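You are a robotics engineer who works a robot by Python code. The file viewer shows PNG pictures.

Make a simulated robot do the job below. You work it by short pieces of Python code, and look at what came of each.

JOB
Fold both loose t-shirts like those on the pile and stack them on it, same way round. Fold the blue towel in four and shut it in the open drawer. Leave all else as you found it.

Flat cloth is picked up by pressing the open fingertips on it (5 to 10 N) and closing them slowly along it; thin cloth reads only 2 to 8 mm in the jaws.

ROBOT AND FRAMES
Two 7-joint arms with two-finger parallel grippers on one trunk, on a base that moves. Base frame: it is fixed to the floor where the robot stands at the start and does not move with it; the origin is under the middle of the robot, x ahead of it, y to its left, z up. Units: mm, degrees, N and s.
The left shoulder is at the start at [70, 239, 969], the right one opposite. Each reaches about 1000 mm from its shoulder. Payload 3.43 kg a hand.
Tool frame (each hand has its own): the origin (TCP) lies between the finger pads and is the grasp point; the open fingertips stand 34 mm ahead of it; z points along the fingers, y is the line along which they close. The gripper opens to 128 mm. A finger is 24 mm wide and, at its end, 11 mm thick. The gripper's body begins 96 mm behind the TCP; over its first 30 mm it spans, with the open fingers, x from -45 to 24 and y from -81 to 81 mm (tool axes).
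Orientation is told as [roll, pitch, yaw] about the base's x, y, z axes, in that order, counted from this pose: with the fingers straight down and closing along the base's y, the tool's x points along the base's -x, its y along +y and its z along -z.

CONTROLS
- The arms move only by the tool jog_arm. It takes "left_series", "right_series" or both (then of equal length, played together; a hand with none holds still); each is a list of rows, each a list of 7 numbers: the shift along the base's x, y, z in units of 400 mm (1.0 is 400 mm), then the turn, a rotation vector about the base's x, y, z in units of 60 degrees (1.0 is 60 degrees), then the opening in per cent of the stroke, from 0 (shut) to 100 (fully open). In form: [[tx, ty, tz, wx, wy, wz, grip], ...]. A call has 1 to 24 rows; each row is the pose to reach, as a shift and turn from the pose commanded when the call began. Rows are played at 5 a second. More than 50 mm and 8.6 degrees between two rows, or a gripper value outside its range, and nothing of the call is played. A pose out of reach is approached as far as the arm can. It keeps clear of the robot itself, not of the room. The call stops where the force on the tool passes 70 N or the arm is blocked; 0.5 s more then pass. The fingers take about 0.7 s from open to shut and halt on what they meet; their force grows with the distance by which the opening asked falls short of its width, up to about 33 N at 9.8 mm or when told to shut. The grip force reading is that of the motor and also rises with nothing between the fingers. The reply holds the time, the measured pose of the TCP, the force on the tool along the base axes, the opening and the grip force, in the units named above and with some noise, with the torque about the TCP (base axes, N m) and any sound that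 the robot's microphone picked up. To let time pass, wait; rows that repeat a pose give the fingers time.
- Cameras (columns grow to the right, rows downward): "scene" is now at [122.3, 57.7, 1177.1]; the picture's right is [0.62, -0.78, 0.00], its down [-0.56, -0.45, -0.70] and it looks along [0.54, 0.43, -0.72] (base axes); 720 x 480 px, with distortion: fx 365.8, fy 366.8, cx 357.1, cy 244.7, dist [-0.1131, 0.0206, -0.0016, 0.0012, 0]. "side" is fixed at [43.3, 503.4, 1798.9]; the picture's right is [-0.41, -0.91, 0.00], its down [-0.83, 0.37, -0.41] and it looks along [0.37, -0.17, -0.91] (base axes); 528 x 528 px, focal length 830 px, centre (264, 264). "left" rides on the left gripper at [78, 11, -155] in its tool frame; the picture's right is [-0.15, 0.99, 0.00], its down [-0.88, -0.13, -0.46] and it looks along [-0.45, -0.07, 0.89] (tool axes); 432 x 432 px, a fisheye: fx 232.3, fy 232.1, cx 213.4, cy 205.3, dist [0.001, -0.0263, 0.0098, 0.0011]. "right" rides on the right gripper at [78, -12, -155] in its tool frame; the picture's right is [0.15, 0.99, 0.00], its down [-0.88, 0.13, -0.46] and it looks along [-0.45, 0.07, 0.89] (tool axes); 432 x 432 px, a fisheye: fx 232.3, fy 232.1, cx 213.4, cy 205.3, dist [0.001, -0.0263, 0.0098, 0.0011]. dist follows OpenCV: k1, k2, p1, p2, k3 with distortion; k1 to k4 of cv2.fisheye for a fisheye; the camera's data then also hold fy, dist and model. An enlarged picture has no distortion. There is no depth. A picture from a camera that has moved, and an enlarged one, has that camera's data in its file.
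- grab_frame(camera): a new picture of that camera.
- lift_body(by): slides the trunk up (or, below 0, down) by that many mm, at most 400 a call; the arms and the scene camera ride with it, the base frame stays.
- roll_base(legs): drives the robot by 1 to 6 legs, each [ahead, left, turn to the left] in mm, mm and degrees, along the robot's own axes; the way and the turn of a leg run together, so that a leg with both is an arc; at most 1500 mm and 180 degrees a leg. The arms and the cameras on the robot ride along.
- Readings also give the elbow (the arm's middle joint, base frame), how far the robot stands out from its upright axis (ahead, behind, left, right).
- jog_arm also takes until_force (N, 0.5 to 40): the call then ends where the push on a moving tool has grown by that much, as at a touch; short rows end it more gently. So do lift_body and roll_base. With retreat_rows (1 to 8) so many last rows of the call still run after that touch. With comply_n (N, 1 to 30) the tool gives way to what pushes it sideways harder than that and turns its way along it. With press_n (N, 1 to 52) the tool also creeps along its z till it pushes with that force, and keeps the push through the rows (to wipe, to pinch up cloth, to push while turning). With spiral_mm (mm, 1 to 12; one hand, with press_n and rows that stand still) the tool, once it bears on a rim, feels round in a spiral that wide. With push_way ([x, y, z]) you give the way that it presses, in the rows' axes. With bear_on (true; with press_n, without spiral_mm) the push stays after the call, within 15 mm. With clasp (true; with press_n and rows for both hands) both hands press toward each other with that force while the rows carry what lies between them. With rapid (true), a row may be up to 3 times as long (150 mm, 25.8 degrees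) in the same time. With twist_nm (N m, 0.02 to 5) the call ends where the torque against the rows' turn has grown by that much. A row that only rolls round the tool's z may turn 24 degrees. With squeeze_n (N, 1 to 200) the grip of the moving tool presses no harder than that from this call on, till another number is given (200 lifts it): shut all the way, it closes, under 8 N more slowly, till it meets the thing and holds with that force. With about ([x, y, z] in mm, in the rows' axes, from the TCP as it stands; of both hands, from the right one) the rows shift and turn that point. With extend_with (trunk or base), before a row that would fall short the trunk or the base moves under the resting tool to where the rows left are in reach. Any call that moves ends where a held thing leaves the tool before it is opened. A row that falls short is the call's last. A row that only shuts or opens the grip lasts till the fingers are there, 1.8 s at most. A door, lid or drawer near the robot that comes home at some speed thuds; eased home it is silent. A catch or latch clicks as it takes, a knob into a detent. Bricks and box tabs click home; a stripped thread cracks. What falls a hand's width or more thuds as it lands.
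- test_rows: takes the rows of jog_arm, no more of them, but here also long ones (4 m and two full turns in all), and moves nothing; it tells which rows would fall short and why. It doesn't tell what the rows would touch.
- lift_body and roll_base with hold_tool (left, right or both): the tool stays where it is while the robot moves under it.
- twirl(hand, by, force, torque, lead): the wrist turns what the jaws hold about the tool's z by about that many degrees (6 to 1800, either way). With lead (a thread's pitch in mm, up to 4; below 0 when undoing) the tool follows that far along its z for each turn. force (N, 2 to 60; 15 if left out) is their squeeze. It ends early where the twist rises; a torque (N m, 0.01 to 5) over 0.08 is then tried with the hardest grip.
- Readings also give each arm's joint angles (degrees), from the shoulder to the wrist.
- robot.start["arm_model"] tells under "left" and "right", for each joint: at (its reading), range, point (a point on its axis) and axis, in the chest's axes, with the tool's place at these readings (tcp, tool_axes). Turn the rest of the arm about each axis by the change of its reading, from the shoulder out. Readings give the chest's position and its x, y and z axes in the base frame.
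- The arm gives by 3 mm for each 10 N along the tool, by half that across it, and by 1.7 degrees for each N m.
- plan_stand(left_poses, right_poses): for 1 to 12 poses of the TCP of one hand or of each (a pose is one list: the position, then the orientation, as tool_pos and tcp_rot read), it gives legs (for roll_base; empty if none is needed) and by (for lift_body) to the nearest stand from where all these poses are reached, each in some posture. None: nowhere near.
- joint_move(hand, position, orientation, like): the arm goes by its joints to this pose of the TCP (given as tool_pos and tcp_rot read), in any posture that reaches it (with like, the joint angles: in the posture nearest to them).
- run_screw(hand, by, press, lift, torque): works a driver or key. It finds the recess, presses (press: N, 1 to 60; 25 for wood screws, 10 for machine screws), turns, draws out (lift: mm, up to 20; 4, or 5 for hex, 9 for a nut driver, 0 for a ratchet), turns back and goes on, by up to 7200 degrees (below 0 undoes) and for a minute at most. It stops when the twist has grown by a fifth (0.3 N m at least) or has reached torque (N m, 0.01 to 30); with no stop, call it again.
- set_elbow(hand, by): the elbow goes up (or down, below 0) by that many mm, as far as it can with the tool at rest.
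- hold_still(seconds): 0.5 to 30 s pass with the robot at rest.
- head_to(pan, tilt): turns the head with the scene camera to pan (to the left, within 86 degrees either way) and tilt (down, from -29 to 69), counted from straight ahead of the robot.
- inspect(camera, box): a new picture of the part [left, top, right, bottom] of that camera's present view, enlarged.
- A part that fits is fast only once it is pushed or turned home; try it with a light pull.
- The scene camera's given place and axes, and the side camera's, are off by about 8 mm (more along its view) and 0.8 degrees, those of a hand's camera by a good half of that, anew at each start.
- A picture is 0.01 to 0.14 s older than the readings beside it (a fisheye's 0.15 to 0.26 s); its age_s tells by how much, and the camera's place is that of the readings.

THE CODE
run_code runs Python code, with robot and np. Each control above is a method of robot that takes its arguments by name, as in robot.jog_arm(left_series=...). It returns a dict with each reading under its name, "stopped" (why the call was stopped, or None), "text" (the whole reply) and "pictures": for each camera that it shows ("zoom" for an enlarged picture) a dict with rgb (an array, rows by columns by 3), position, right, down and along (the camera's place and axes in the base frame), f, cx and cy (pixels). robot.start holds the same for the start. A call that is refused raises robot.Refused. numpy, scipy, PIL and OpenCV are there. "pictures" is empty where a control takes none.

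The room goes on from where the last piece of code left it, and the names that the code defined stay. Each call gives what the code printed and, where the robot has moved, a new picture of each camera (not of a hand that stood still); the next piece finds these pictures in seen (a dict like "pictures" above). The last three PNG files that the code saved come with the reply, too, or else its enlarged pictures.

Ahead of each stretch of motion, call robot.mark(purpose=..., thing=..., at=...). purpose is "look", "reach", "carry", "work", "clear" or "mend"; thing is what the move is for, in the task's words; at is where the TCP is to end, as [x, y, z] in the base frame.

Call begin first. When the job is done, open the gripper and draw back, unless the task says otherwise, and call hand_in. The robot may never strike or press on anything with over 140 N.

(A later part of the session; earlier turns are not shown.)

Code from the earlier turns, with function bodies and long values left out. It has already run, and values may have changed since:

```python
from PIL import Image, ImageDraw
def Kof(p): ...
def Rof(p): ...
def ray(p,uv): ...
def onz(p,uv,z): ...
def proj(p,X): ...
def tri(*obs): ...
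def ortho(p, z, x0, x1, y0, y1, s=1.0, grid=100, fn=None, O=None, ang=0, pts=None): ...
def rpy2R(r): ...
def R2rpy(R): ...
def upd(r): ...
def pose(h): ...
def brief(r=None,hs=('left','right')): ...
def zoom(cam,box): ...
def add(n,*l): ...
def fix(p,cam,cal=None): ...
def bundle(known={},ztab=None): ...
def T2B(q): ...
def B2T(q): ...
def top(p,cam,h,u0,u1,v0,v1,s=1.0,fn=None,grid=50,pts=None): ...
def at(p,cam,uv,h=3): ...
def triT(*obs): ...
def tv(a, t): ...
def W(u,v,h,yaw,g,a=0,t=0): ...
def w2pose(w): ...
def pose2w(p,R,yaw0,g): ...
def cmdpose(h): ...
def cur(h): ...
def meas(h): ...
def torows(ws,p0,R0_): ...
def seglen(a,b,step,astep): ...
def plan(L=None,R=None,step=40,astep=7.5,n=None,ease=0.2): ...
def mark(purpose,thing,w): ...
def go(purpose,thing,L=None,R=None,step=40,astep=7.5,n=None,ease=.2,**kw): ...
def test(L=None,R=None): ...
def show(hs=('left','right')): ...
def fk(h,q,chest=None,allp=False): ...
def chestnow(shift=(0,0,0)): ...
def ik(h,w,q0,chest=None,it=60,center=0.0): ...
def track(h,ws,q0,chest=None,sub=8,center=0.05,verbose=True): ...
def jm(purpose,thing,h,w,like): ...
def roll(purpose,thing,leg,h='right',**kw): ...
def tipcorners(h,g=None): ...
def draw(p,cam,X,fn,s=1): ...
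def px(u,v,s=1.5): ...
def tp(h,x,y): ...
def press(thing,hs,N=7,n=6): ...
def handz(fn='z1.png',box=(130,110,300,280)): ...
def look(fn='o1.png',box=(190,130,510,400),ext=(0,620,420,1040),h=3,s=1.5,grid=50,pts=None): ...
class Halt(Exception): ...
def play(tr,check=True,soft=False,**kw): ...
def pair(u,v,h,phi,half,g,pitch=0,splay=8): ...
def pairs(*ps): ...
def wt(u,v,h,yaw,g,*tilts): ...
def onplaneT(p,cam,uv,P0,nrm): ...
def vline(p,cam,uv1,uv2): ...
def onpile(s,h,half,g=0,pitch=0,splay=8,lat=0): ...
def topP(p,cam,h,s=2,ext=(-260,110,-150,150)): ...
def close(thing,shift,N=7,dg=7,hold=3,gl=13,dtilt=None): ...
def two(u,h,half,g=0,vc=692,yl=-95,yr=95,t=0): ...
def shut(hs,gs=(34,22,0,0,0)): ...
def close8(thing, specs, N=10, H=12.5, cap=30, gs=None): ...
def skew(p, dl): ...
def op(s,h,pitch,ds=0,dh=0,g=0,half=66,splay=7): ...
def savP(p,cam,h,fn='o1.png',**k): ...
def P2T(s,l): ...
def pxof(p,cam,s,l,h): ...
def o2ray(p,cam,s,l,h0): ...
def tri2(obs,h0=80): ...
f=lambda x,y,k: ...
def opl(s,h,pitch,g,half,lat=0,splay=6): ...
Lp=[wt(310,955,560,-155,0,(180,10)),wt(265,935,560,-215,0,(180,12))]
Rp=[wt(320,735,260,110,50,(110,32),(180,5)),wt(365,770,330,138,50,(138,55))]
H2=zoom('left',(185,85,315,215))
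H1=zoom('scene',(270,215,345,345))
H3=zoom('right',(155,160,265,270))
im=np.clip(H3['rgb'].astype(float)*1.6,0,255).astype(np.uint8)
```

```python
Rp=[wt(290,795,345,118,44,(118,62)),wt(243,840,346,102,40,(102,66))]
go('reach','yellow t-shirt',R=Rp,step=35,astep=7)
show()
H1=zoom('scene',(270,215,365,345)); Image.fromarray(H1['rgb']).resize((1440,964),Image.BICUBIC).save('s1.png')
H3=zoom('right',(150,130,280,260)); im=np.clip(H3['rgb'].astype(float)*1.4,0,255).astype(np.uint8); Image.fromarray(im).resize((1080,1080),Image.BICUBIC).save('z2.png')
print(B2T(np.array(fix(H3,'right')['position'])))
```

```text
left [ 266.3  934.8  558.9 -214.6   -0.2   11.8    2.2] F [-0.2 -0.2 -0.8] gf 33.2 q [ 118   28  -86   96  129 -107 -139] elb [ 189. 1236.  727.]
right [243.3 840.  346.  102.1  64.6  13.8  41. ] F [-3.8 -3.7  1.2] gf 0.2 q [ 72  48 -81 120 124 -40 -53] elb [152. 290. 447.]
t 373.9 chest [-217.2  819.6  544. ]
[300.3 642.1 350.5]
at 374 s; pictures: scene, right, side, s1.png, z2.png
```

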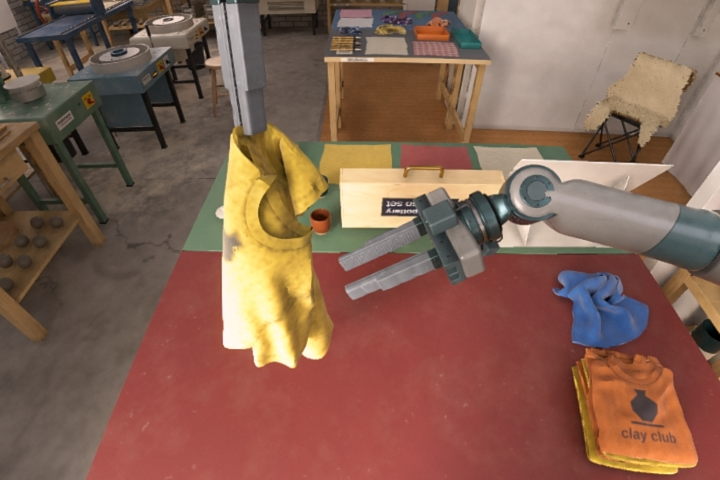

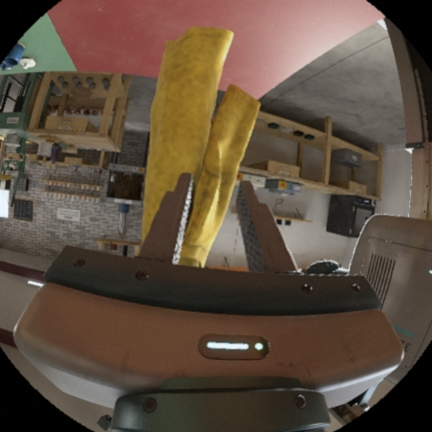

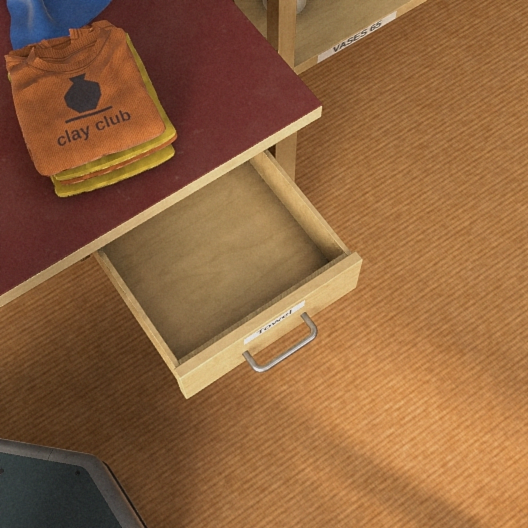

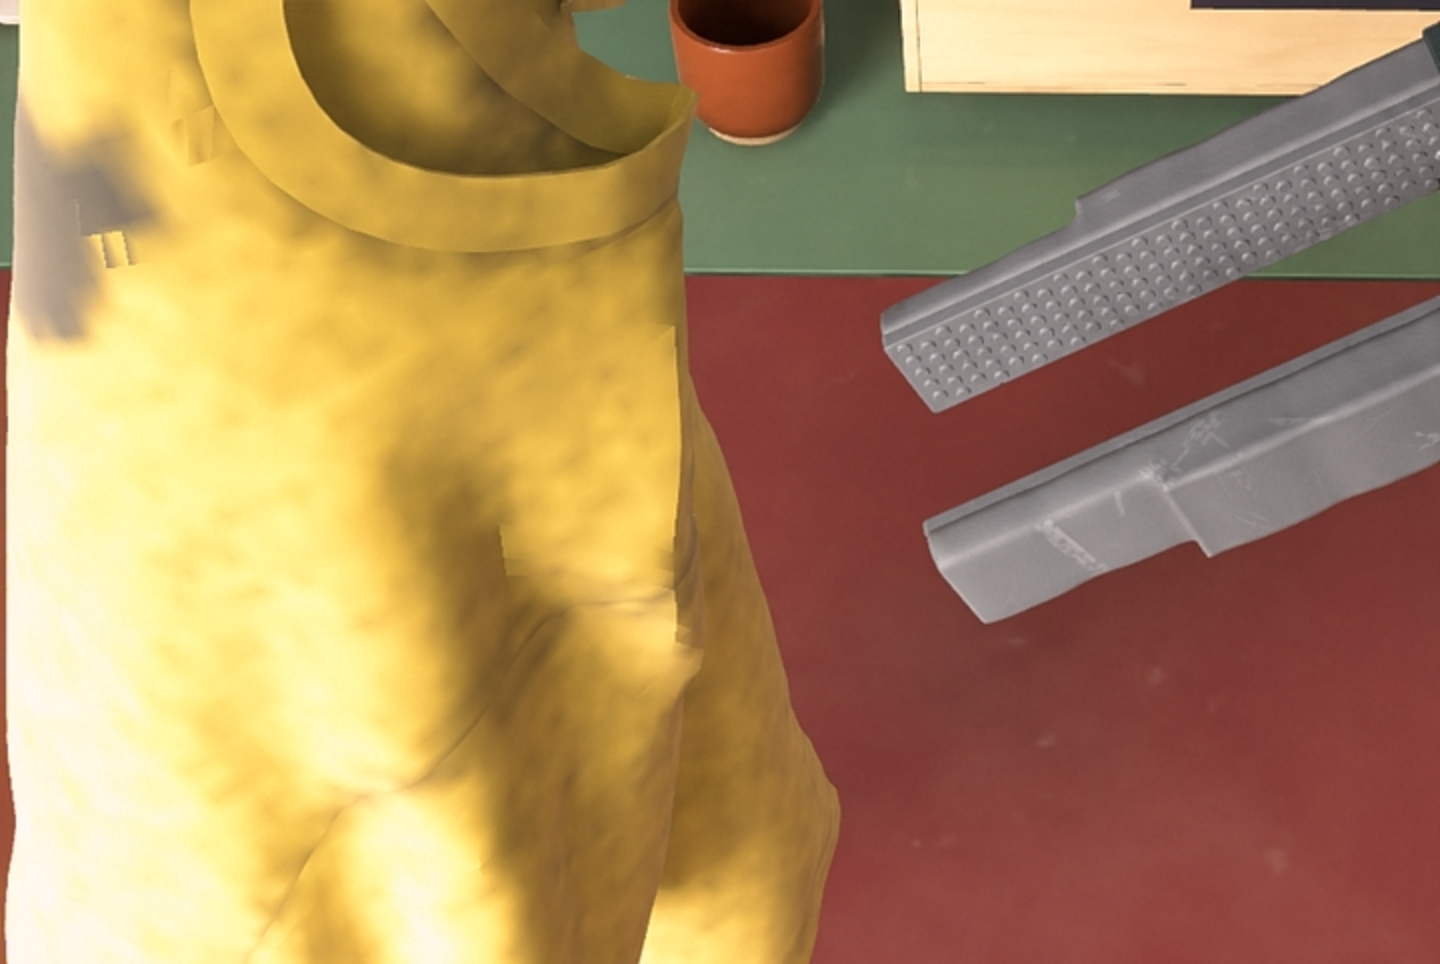

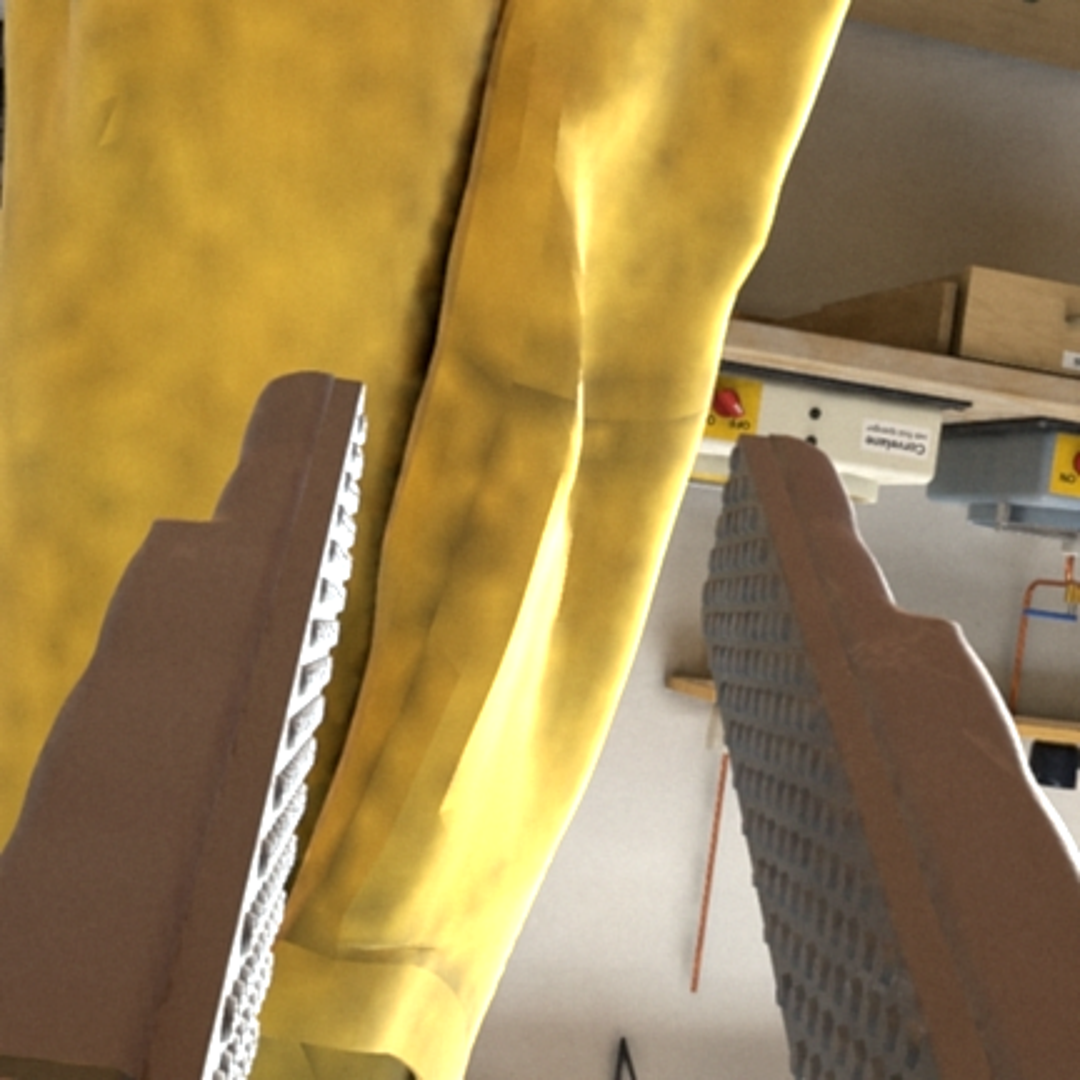

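```python
print(triT((H1,'scene',(348,285)),(H3,'right',(205,154))))
print(triT((H1,'scene',(337,295)),(H3,'right',(232,161))))
for uv in [(168,158),(200,158),(232,161)]:
    print(uv,[onplaneT(H3,'right',uv,(0,v_,0),(0,1,0)).round(0) for v_ in (885,895,905)])
```

```text
(array([235.1, 886. , 326.9]), [1.5, 1.5])
(array([226.1, 888.7, 328.9]), [0.7, 0.7])
(168, 158) [array([249., 885., 331.]), array([247., 895., 330.]), array([245., 905., 330.])]
(200, 158) [array([238., 885., 330.]), array([236., 895., 329.]), array([233., 905., 328.])]
(232, 161) [array([227., 885., 329.]), array([224., 895., 328.]), array([221., 905., 327.])]
at 374 s; pictures: none, as the robot has not moved
```

```python
go('reach','yellow t-shirt',R=[wt(233,905,319,102,36,(102,66))],step=16)
w=cur('right'); rows=[]
for g,d in((24,0.7),(12,1.4),(0,2),(0,2)):
    x=w.copy(); x[6]=g; x[1]+=d; rows.append(x)
play({'right':np.array(rows)},check=False)
show()
H1=zoom('scene',(250,215,365,345)); Image.fromarray(H1['rgb']).resize((1440,964),Image.BICUBIC).save('s1.png')
H3=zoom('right',(150,130,280,260)); im=np.clip(H3['rgb'].astype(float)*1.4,0,255).astype(np.uint8); Image.fromarray(im).resize((900,900),Image.BICUBIC).save('z2.png')
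```

```text
left [ 266.   935.1  559.  -214.6   -0.2   11.8    2.2] F [-0.2 -0.2 -0.8] gf 32.7 q [ 118   28  -86   97  129 -107 -139] elb [ 189. 1236.  727.]
right [233.8 906.9 318.8 101.9  64.8  13.9   3. ] F [-3.8 -4.   1.8] gf 8.6 q [ 73  39 -87 119 116 -32 -46] elb [190. 339. 437.]
t 381.9 chest [-217.2  819.9  544.1]
at 382 s; pictures: scene, right, side, s1.png, z2.png
```

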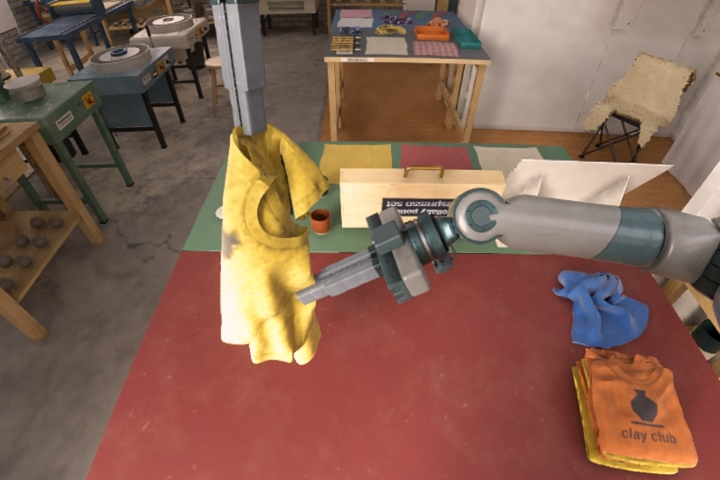

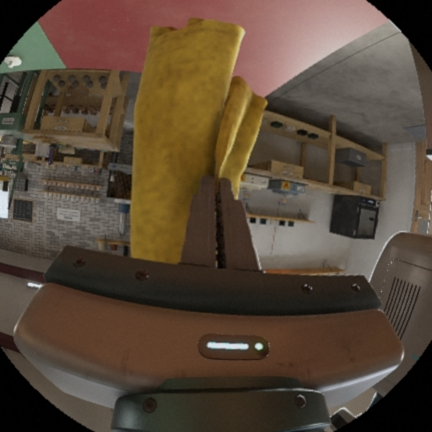

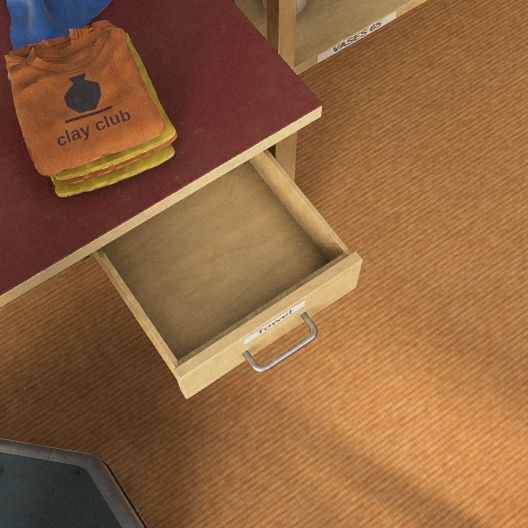

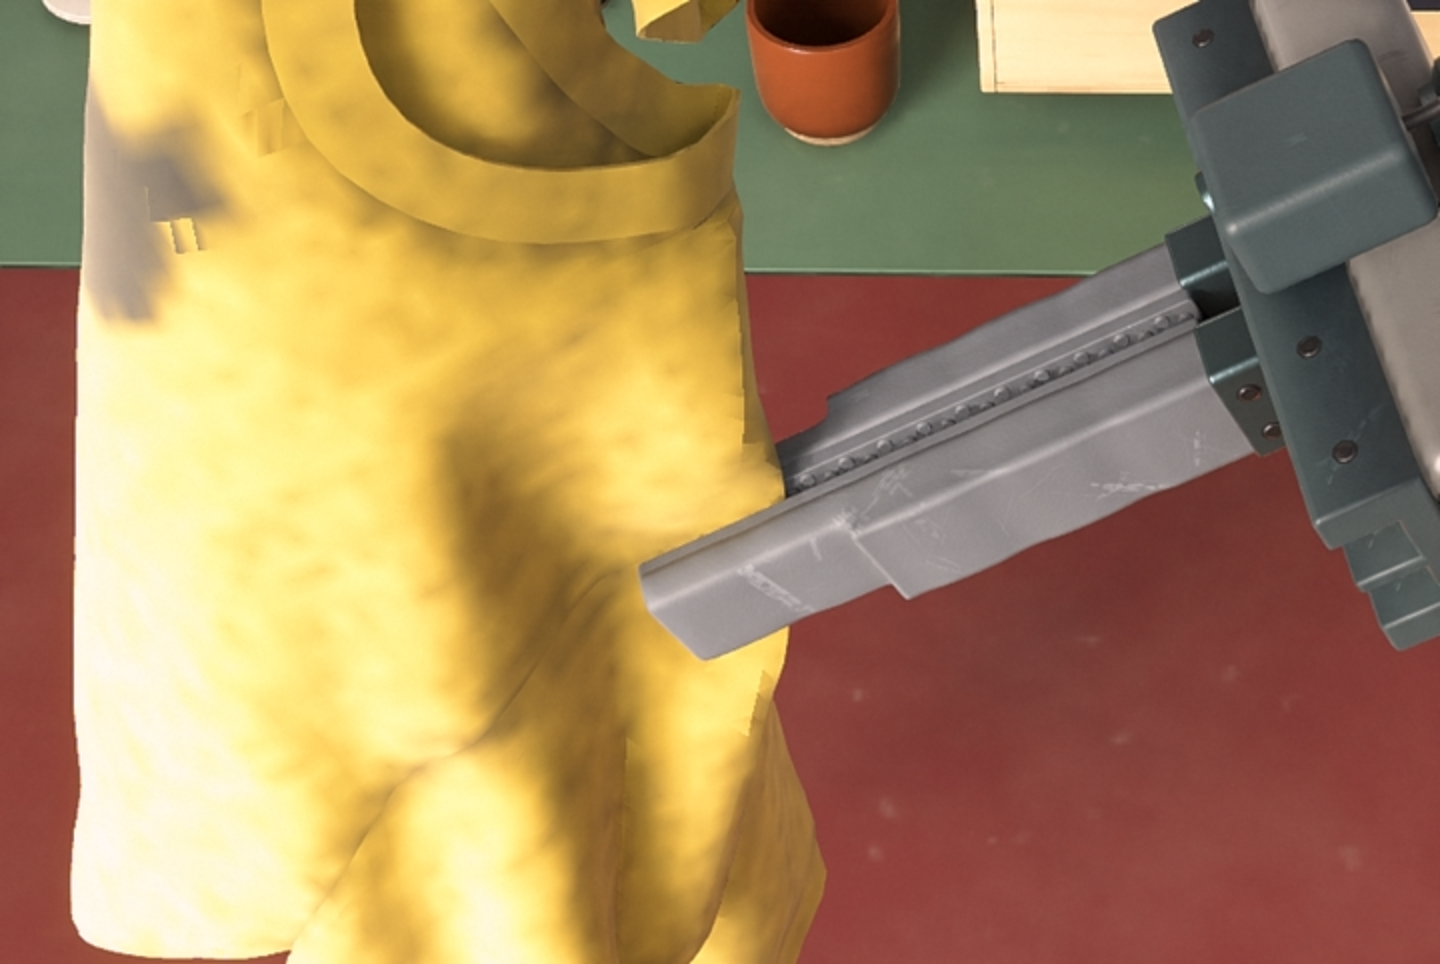

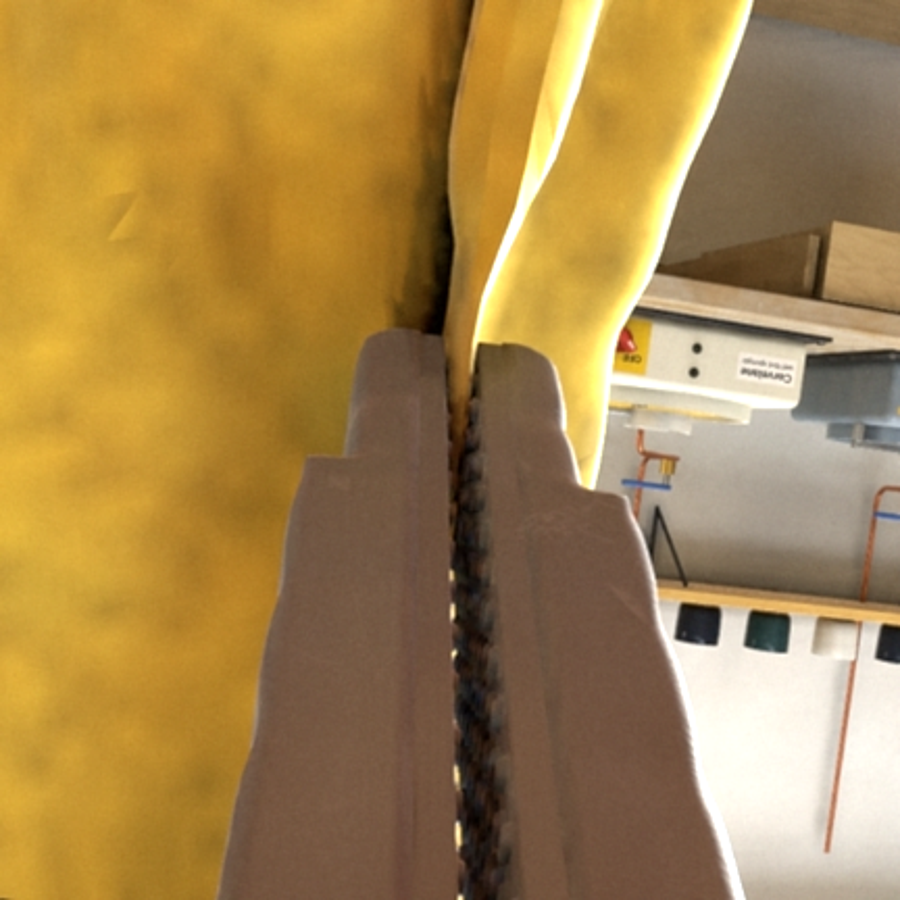

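```python
VC=826
Lp=[wt(300,945,535,-180,0,(180,10)),wt(370,960,500,-130,0,(180,5)),wt(460,VC+133,475,-90,0,(0,3),(-90,-3))]
Rp=[wt(265,835,345,98,0,(98,56)),wt(360,750,415,92,0,(92,28)),wt(460,VC-133,475,90,0,(0,3),(90,0))]
tr=plan(Lp,Rp,35,7.5); print(len(tr['left']),np.linalg.norm(tr['left'][:,:3]-tr['right'][:,:3],axis=1).round())
go('work','yellow t-shirt',L=Lp,R=Rp,step=35)
show()
H1=zoom('scene',(200,70,520,330)); Image.fromarray(H1['rgb']).resize((1440,964),Image.BICUBIC).save('s1.png')
handz(box=(100,60,330,290))
```

```text
21 [243. 239. 234. 230. 226. 223. 221. 219. 217. 217. 218. 220. 224. 228. 232. 238. 244. 251. 258. 264. 266.]
left [460.6 959.2 473.9 -89.9   2.9  -3.2   2.2] F [-0.9  0.4 -0.6] gf 33.0 q [ 122   20 -114   78  118  -86  -40] elb [ 199. 1184.  749.]
right [459.9 693.5 475.2  89.9   0.1  -3.1   3. ] F [-0.5  0.2 -0.2] gf 8.6 q [ 115   24 -100   80  109  -93  -35] elb [220. 438. 704.]
t 386.7 chest [-216.3  819.9  543.9]
at 387 s; pictures: scene, right, left, side, s1.png, z1.png
```

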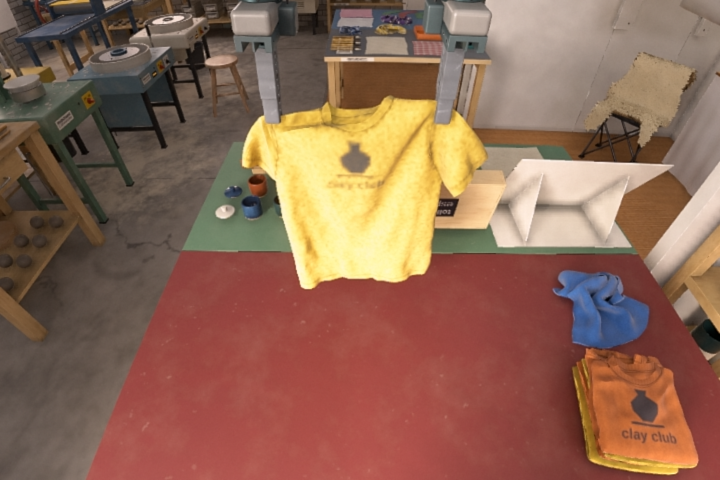

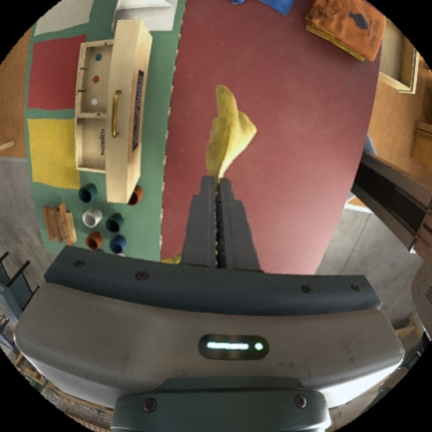

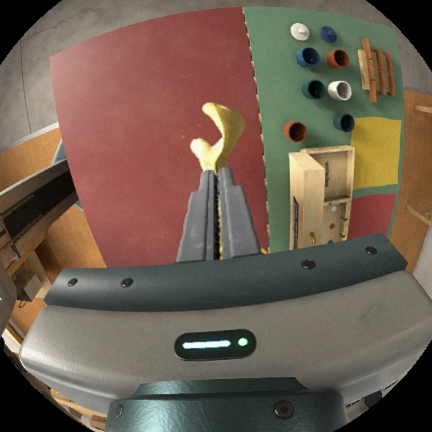

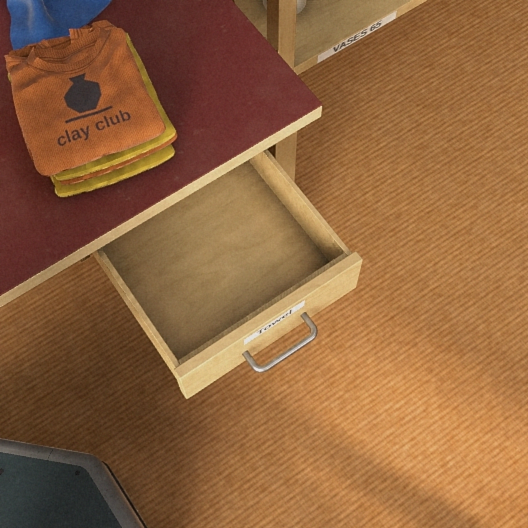

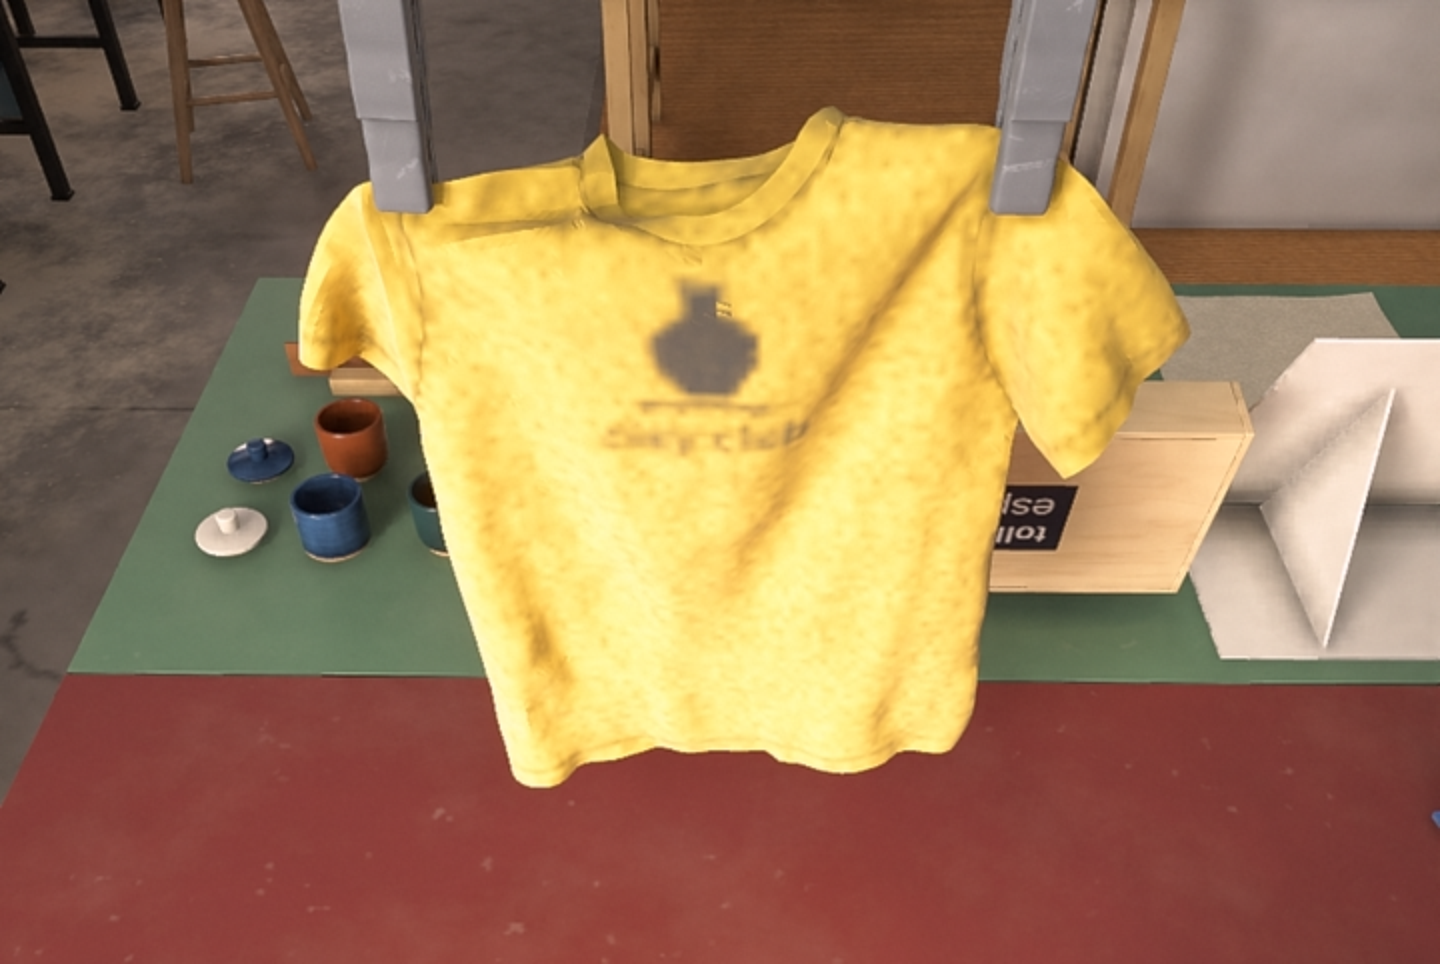

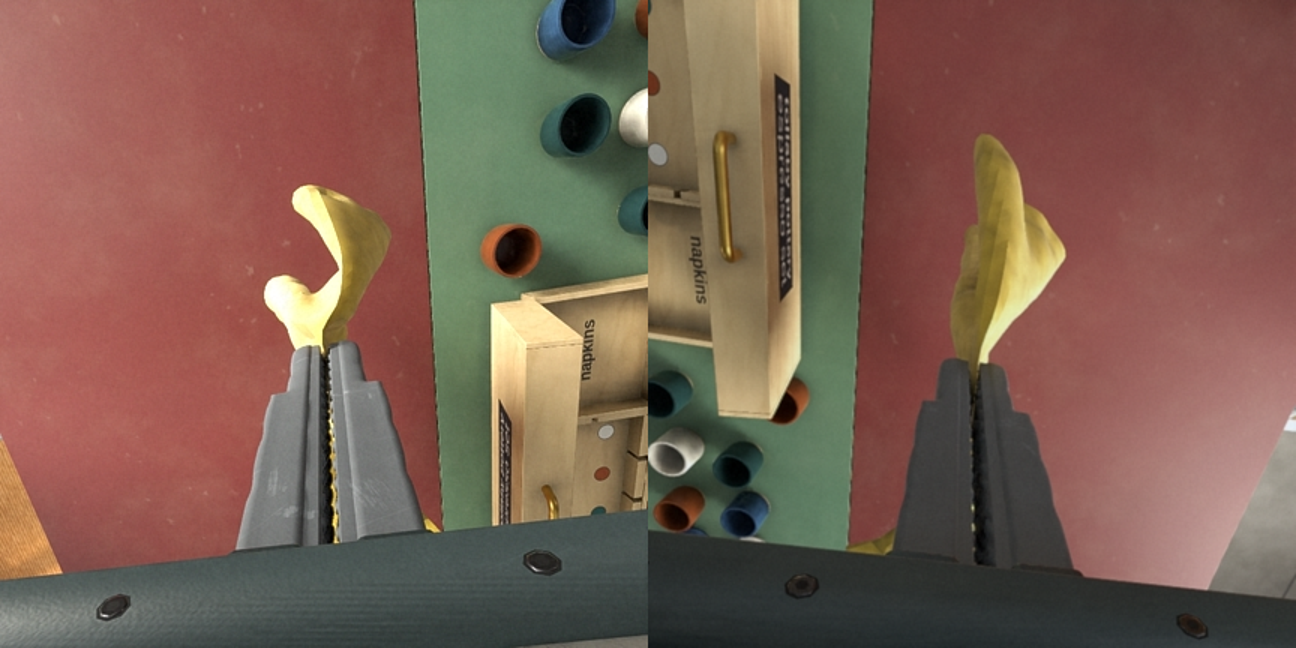

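```python
for nm,uv in dict(hemL=(515,778),hemM=(720,750),hemR=(955,748),pitL=(418,400),pitR=(1015,410),colL=(603,135),colR=(830,107),cuffRt=(1188,335),cuffRb=(1065,475)).items():
    print(nm,onplaneT(H1,'scene',(uv[0]/2,uv[1]/2),(458,0,0),(1,0,0)).round())
```

```text
hemL [458. 955.  73.]
hemM [458. 820. 104.]
hemR [458. 671. 108.]
pitL [458. 971. 370.]
pitR [458. 676. 367.]
colL [458. 872. 504.]
colR [458. 777. 517.]
cuffRt [458. 602. 410.]
cuffRb [458. 644. 327.]
at 387 s; pictures: none, as the robot has not moved
```

```python
def two2(u,h,half,g=0,t=0,sl=8,sr=0): return wt(u,VC+half,h,-90,g,(0,t),(-90,sl)),wt(u,VC-half,h,90,g,(0,t),(90,sr))
ps=[two2(545,425,134,t=10),two2(565,392,134,t=12),two2(520,360,134,t=10),two2(400,272,134,t=4),two2(270,150,134,t=0),two2(178,55,134,t=4,sl=5),two2(130,14,134,t=10,sl=3)]
go('work','yellow t-shirt',**pairs(*ps),step=30)
mark('look','yellow t-shirt',cur('right')); upd(robot.head_to(pan=0,tilt=60))
show()
z=look(box=(190,130,530,400),ext=(0,620,VC-310,VC+310))
handz(box=(60,40,370,350))
```

```text
left [130.3 960.   13.8 -89.9  -3.   -9.9   2.2] F [ 0.2  0.4 -0.4] gf 33.3 q [  71   32 -126  135   33  -74   29] elb [ 194. 1267.  401.]
right [129.7 692.8  14.3  90.2  -0.1 -10.    3. ] F [-0.4  0.4  0.7] gf 8.6 q [  71   28 -126  134   36  -79   31] elb [214. 406. 394.]
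t 395.7 chest [-218.1  820.3  544. ]
at 396 s; pictures: scene, right, left, side, o1.png, z1.png
```

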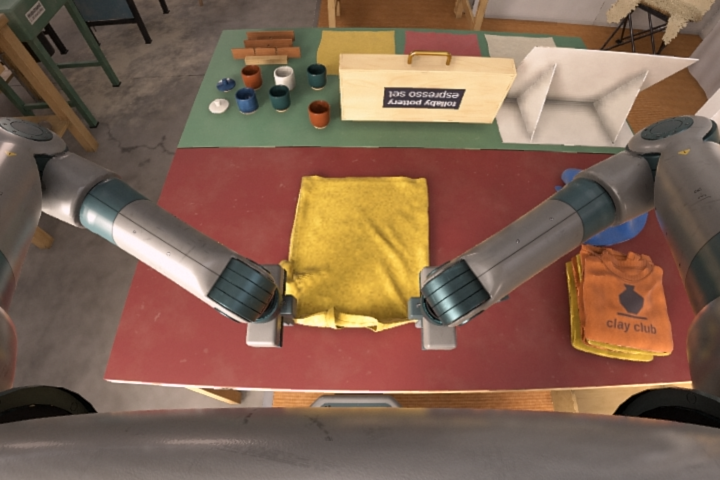

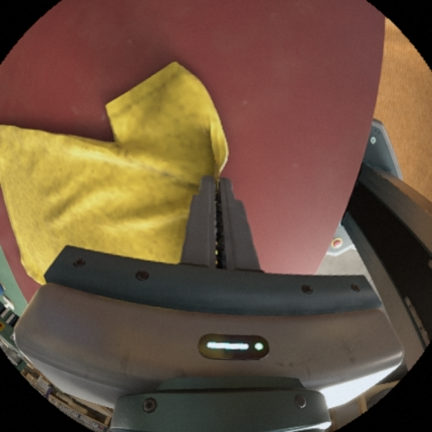

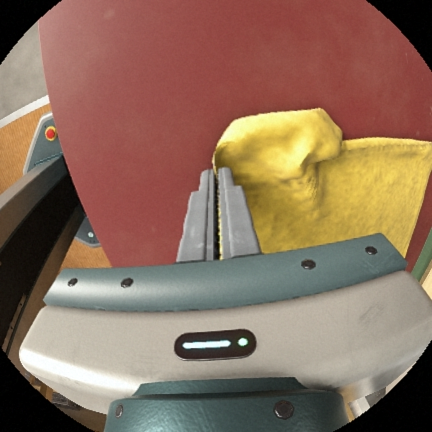

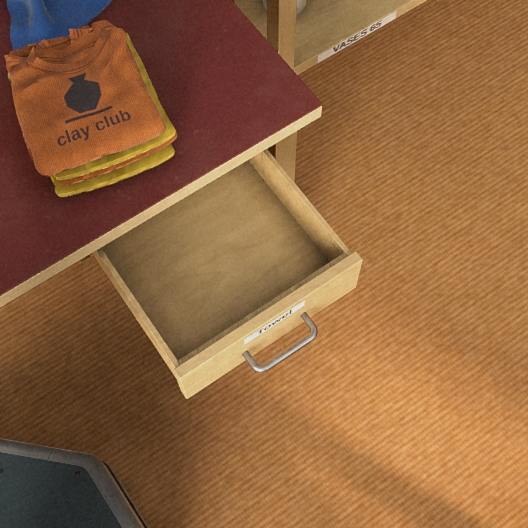

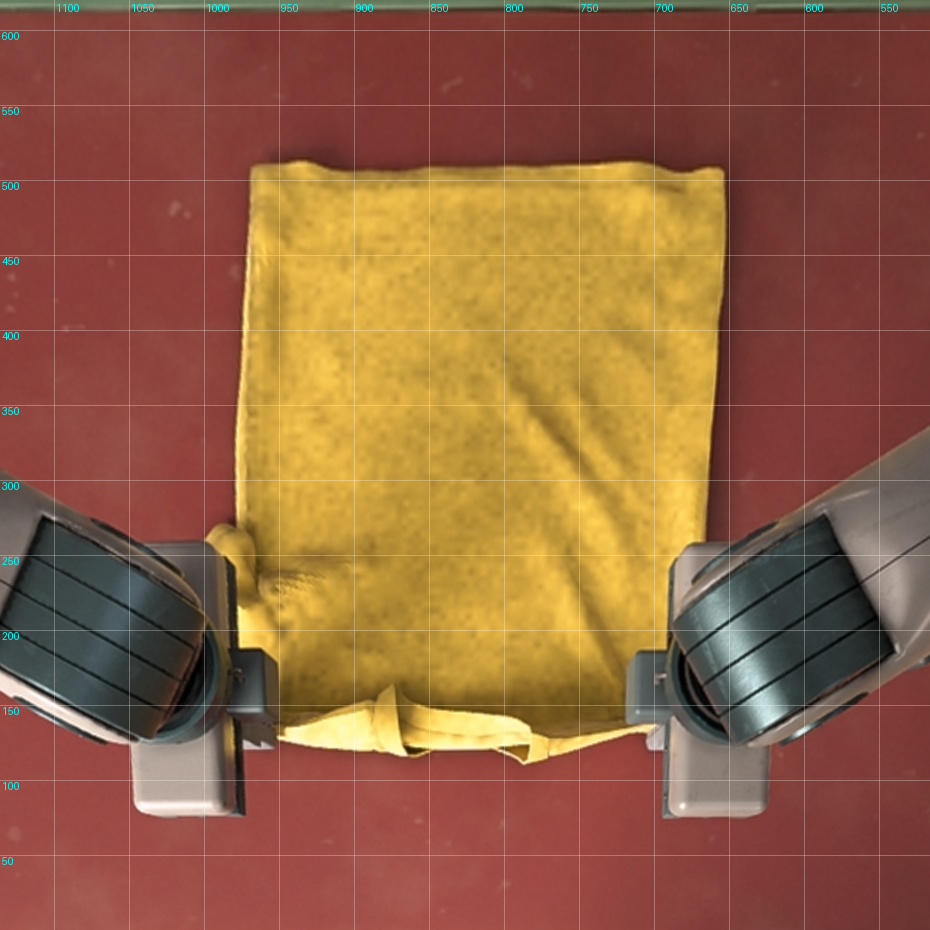

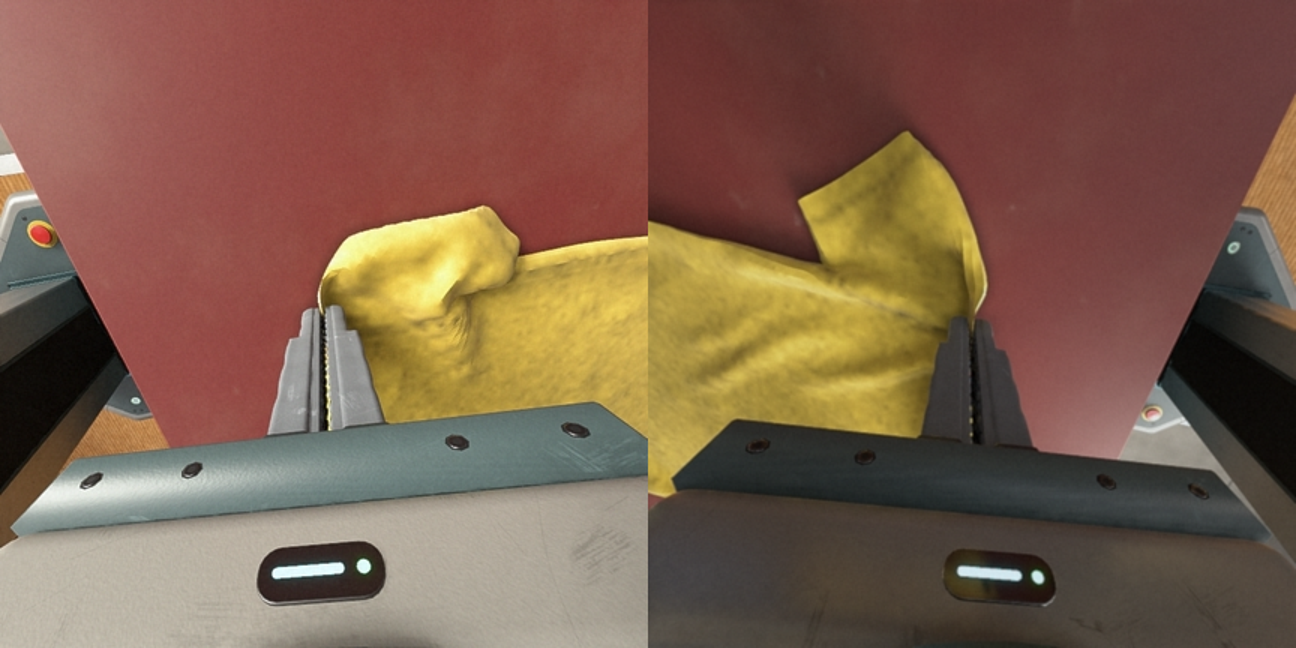

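```python
ps=[two2(122,11,134,t=26,sl=3),two2(117,10,134,g=15,t=24,sl=2),two2(98,9,133,g=16,t=14,sl=1),two2(74,10,132,g=16,t=3,sl=0),two2(76,45,140,g=24,t=-3,sl=0),two2(150,120,235,g=34,t=-3,sl=0)]
go('clear','yellow t-shirt',**pairs(*ps),step=18)
show()
z=look(box=(190,130,530,400),ext=(0,620,VC-310,VC+310))
handz(box=(60,60,370,370))
```

```text
left [ 150.1 1061.   119.3  -90.    -0.1    3.1   33. ] F [-0.6 -0.1 -0.1] gf 0.0 q [  86   51 -118  137   68  -72   -1] elb [ 133. 1377.  505.]
right [150.  591.5 120.4  90.    0.1   3.1  33. ] F [-0.8  0.2  0. ] gf 0.0 q [  86   50 -118  138   68  -72    2] elb [148. 274. 505.]
t 400.0 chest [-218.3  820.1  543.9]
at 400 s; pictures: scene, right, left, side, o1.png, z1.png
```

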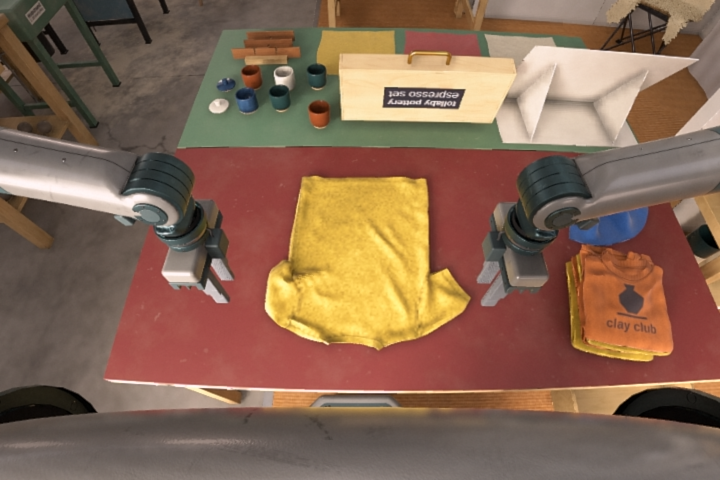

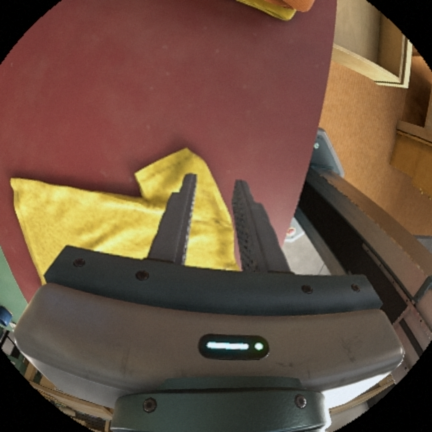

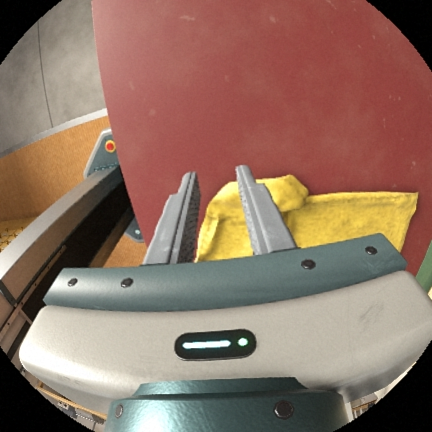

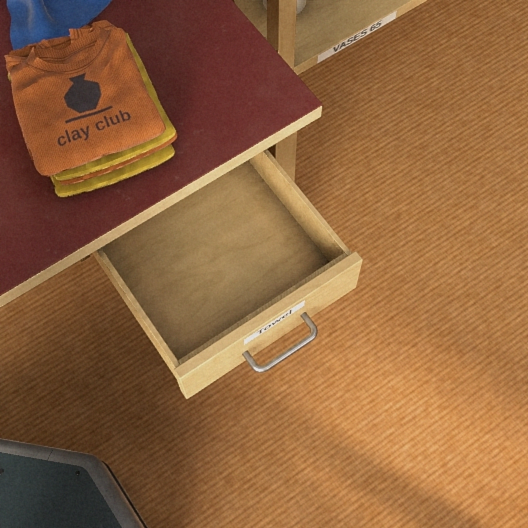

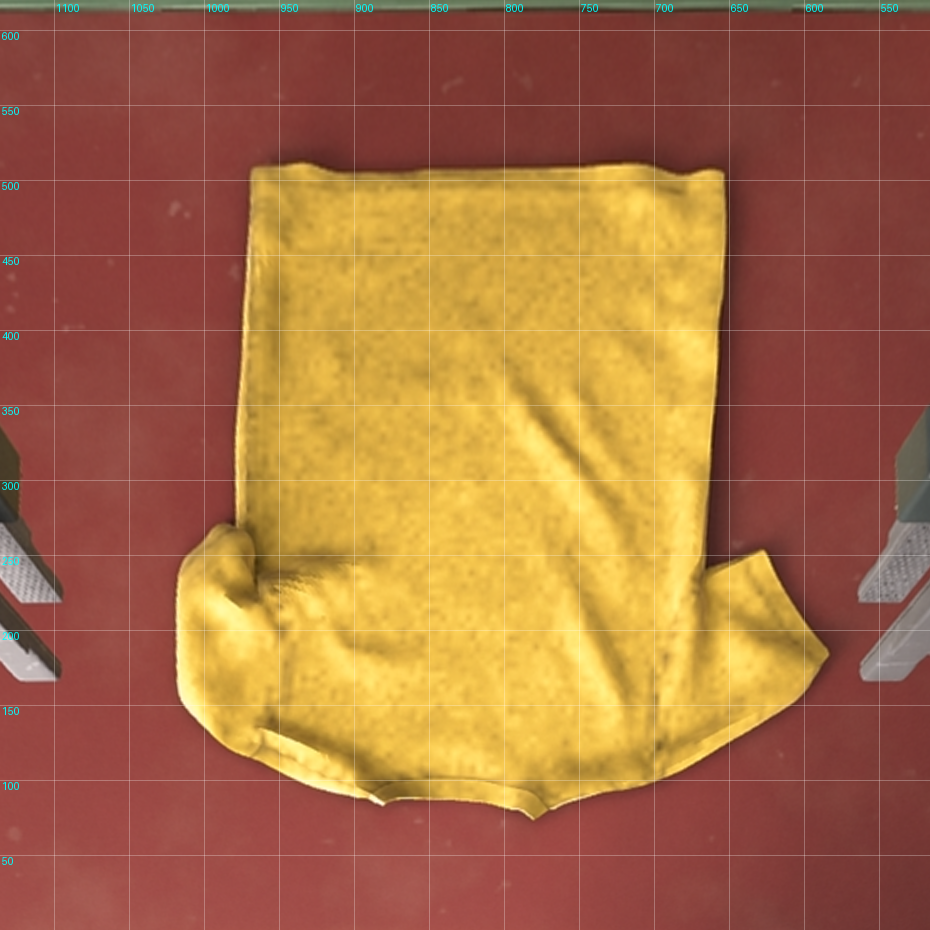

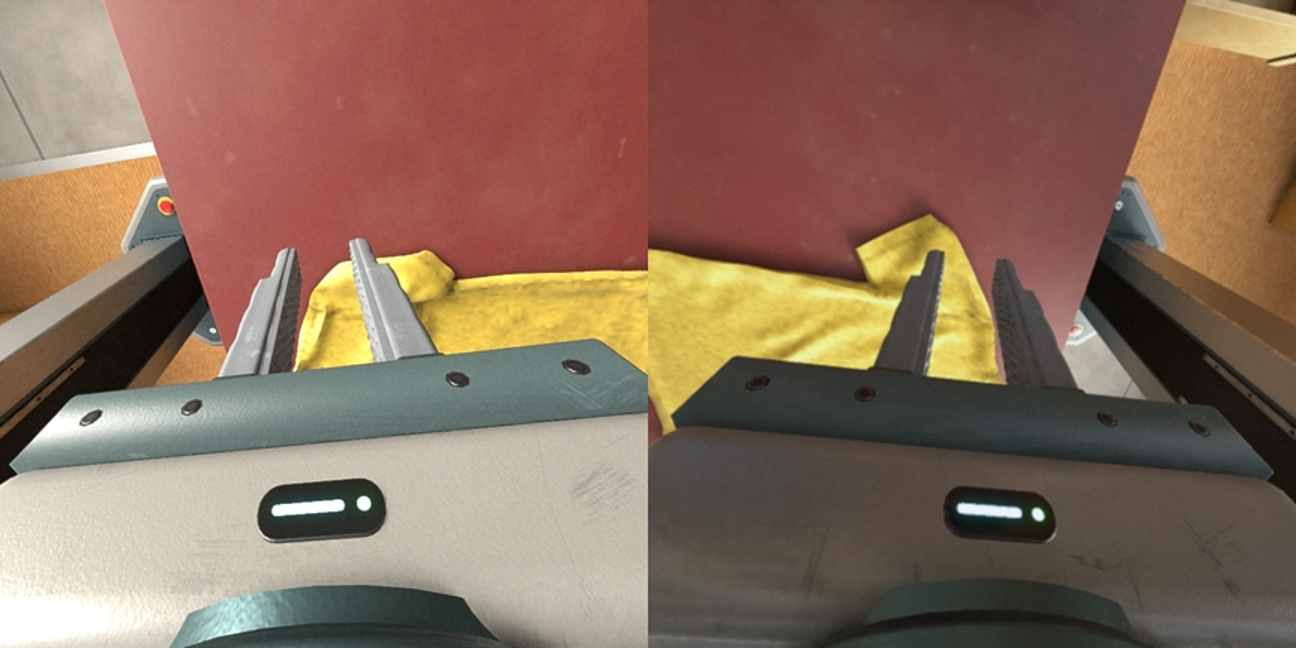

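```python
Zs=zoom('scene',(250,252,345,350)); Image.fromarray(Zs['rgb']).resize((1296,868),Image.BICUBIC).save('s1.png')
Zl=zoom('left',(190,155,325,270)); Image.fromarray(Zl['rgb']).resize((900,900),Image.BICUBIC).save('z1.png')
a_=np.array(top(Zs,'scene',8,60,300,860,1060,3.5,None,20)); b_=np.array(top(Zl,'left',8,60,300,860,1060,3.5,None,20))
Image.fromarray(np.concatenate([a_,b_],1)).save('o1.png')
```

```text
at 400 s; pictures: s1.png, z1.png, o1.png
```

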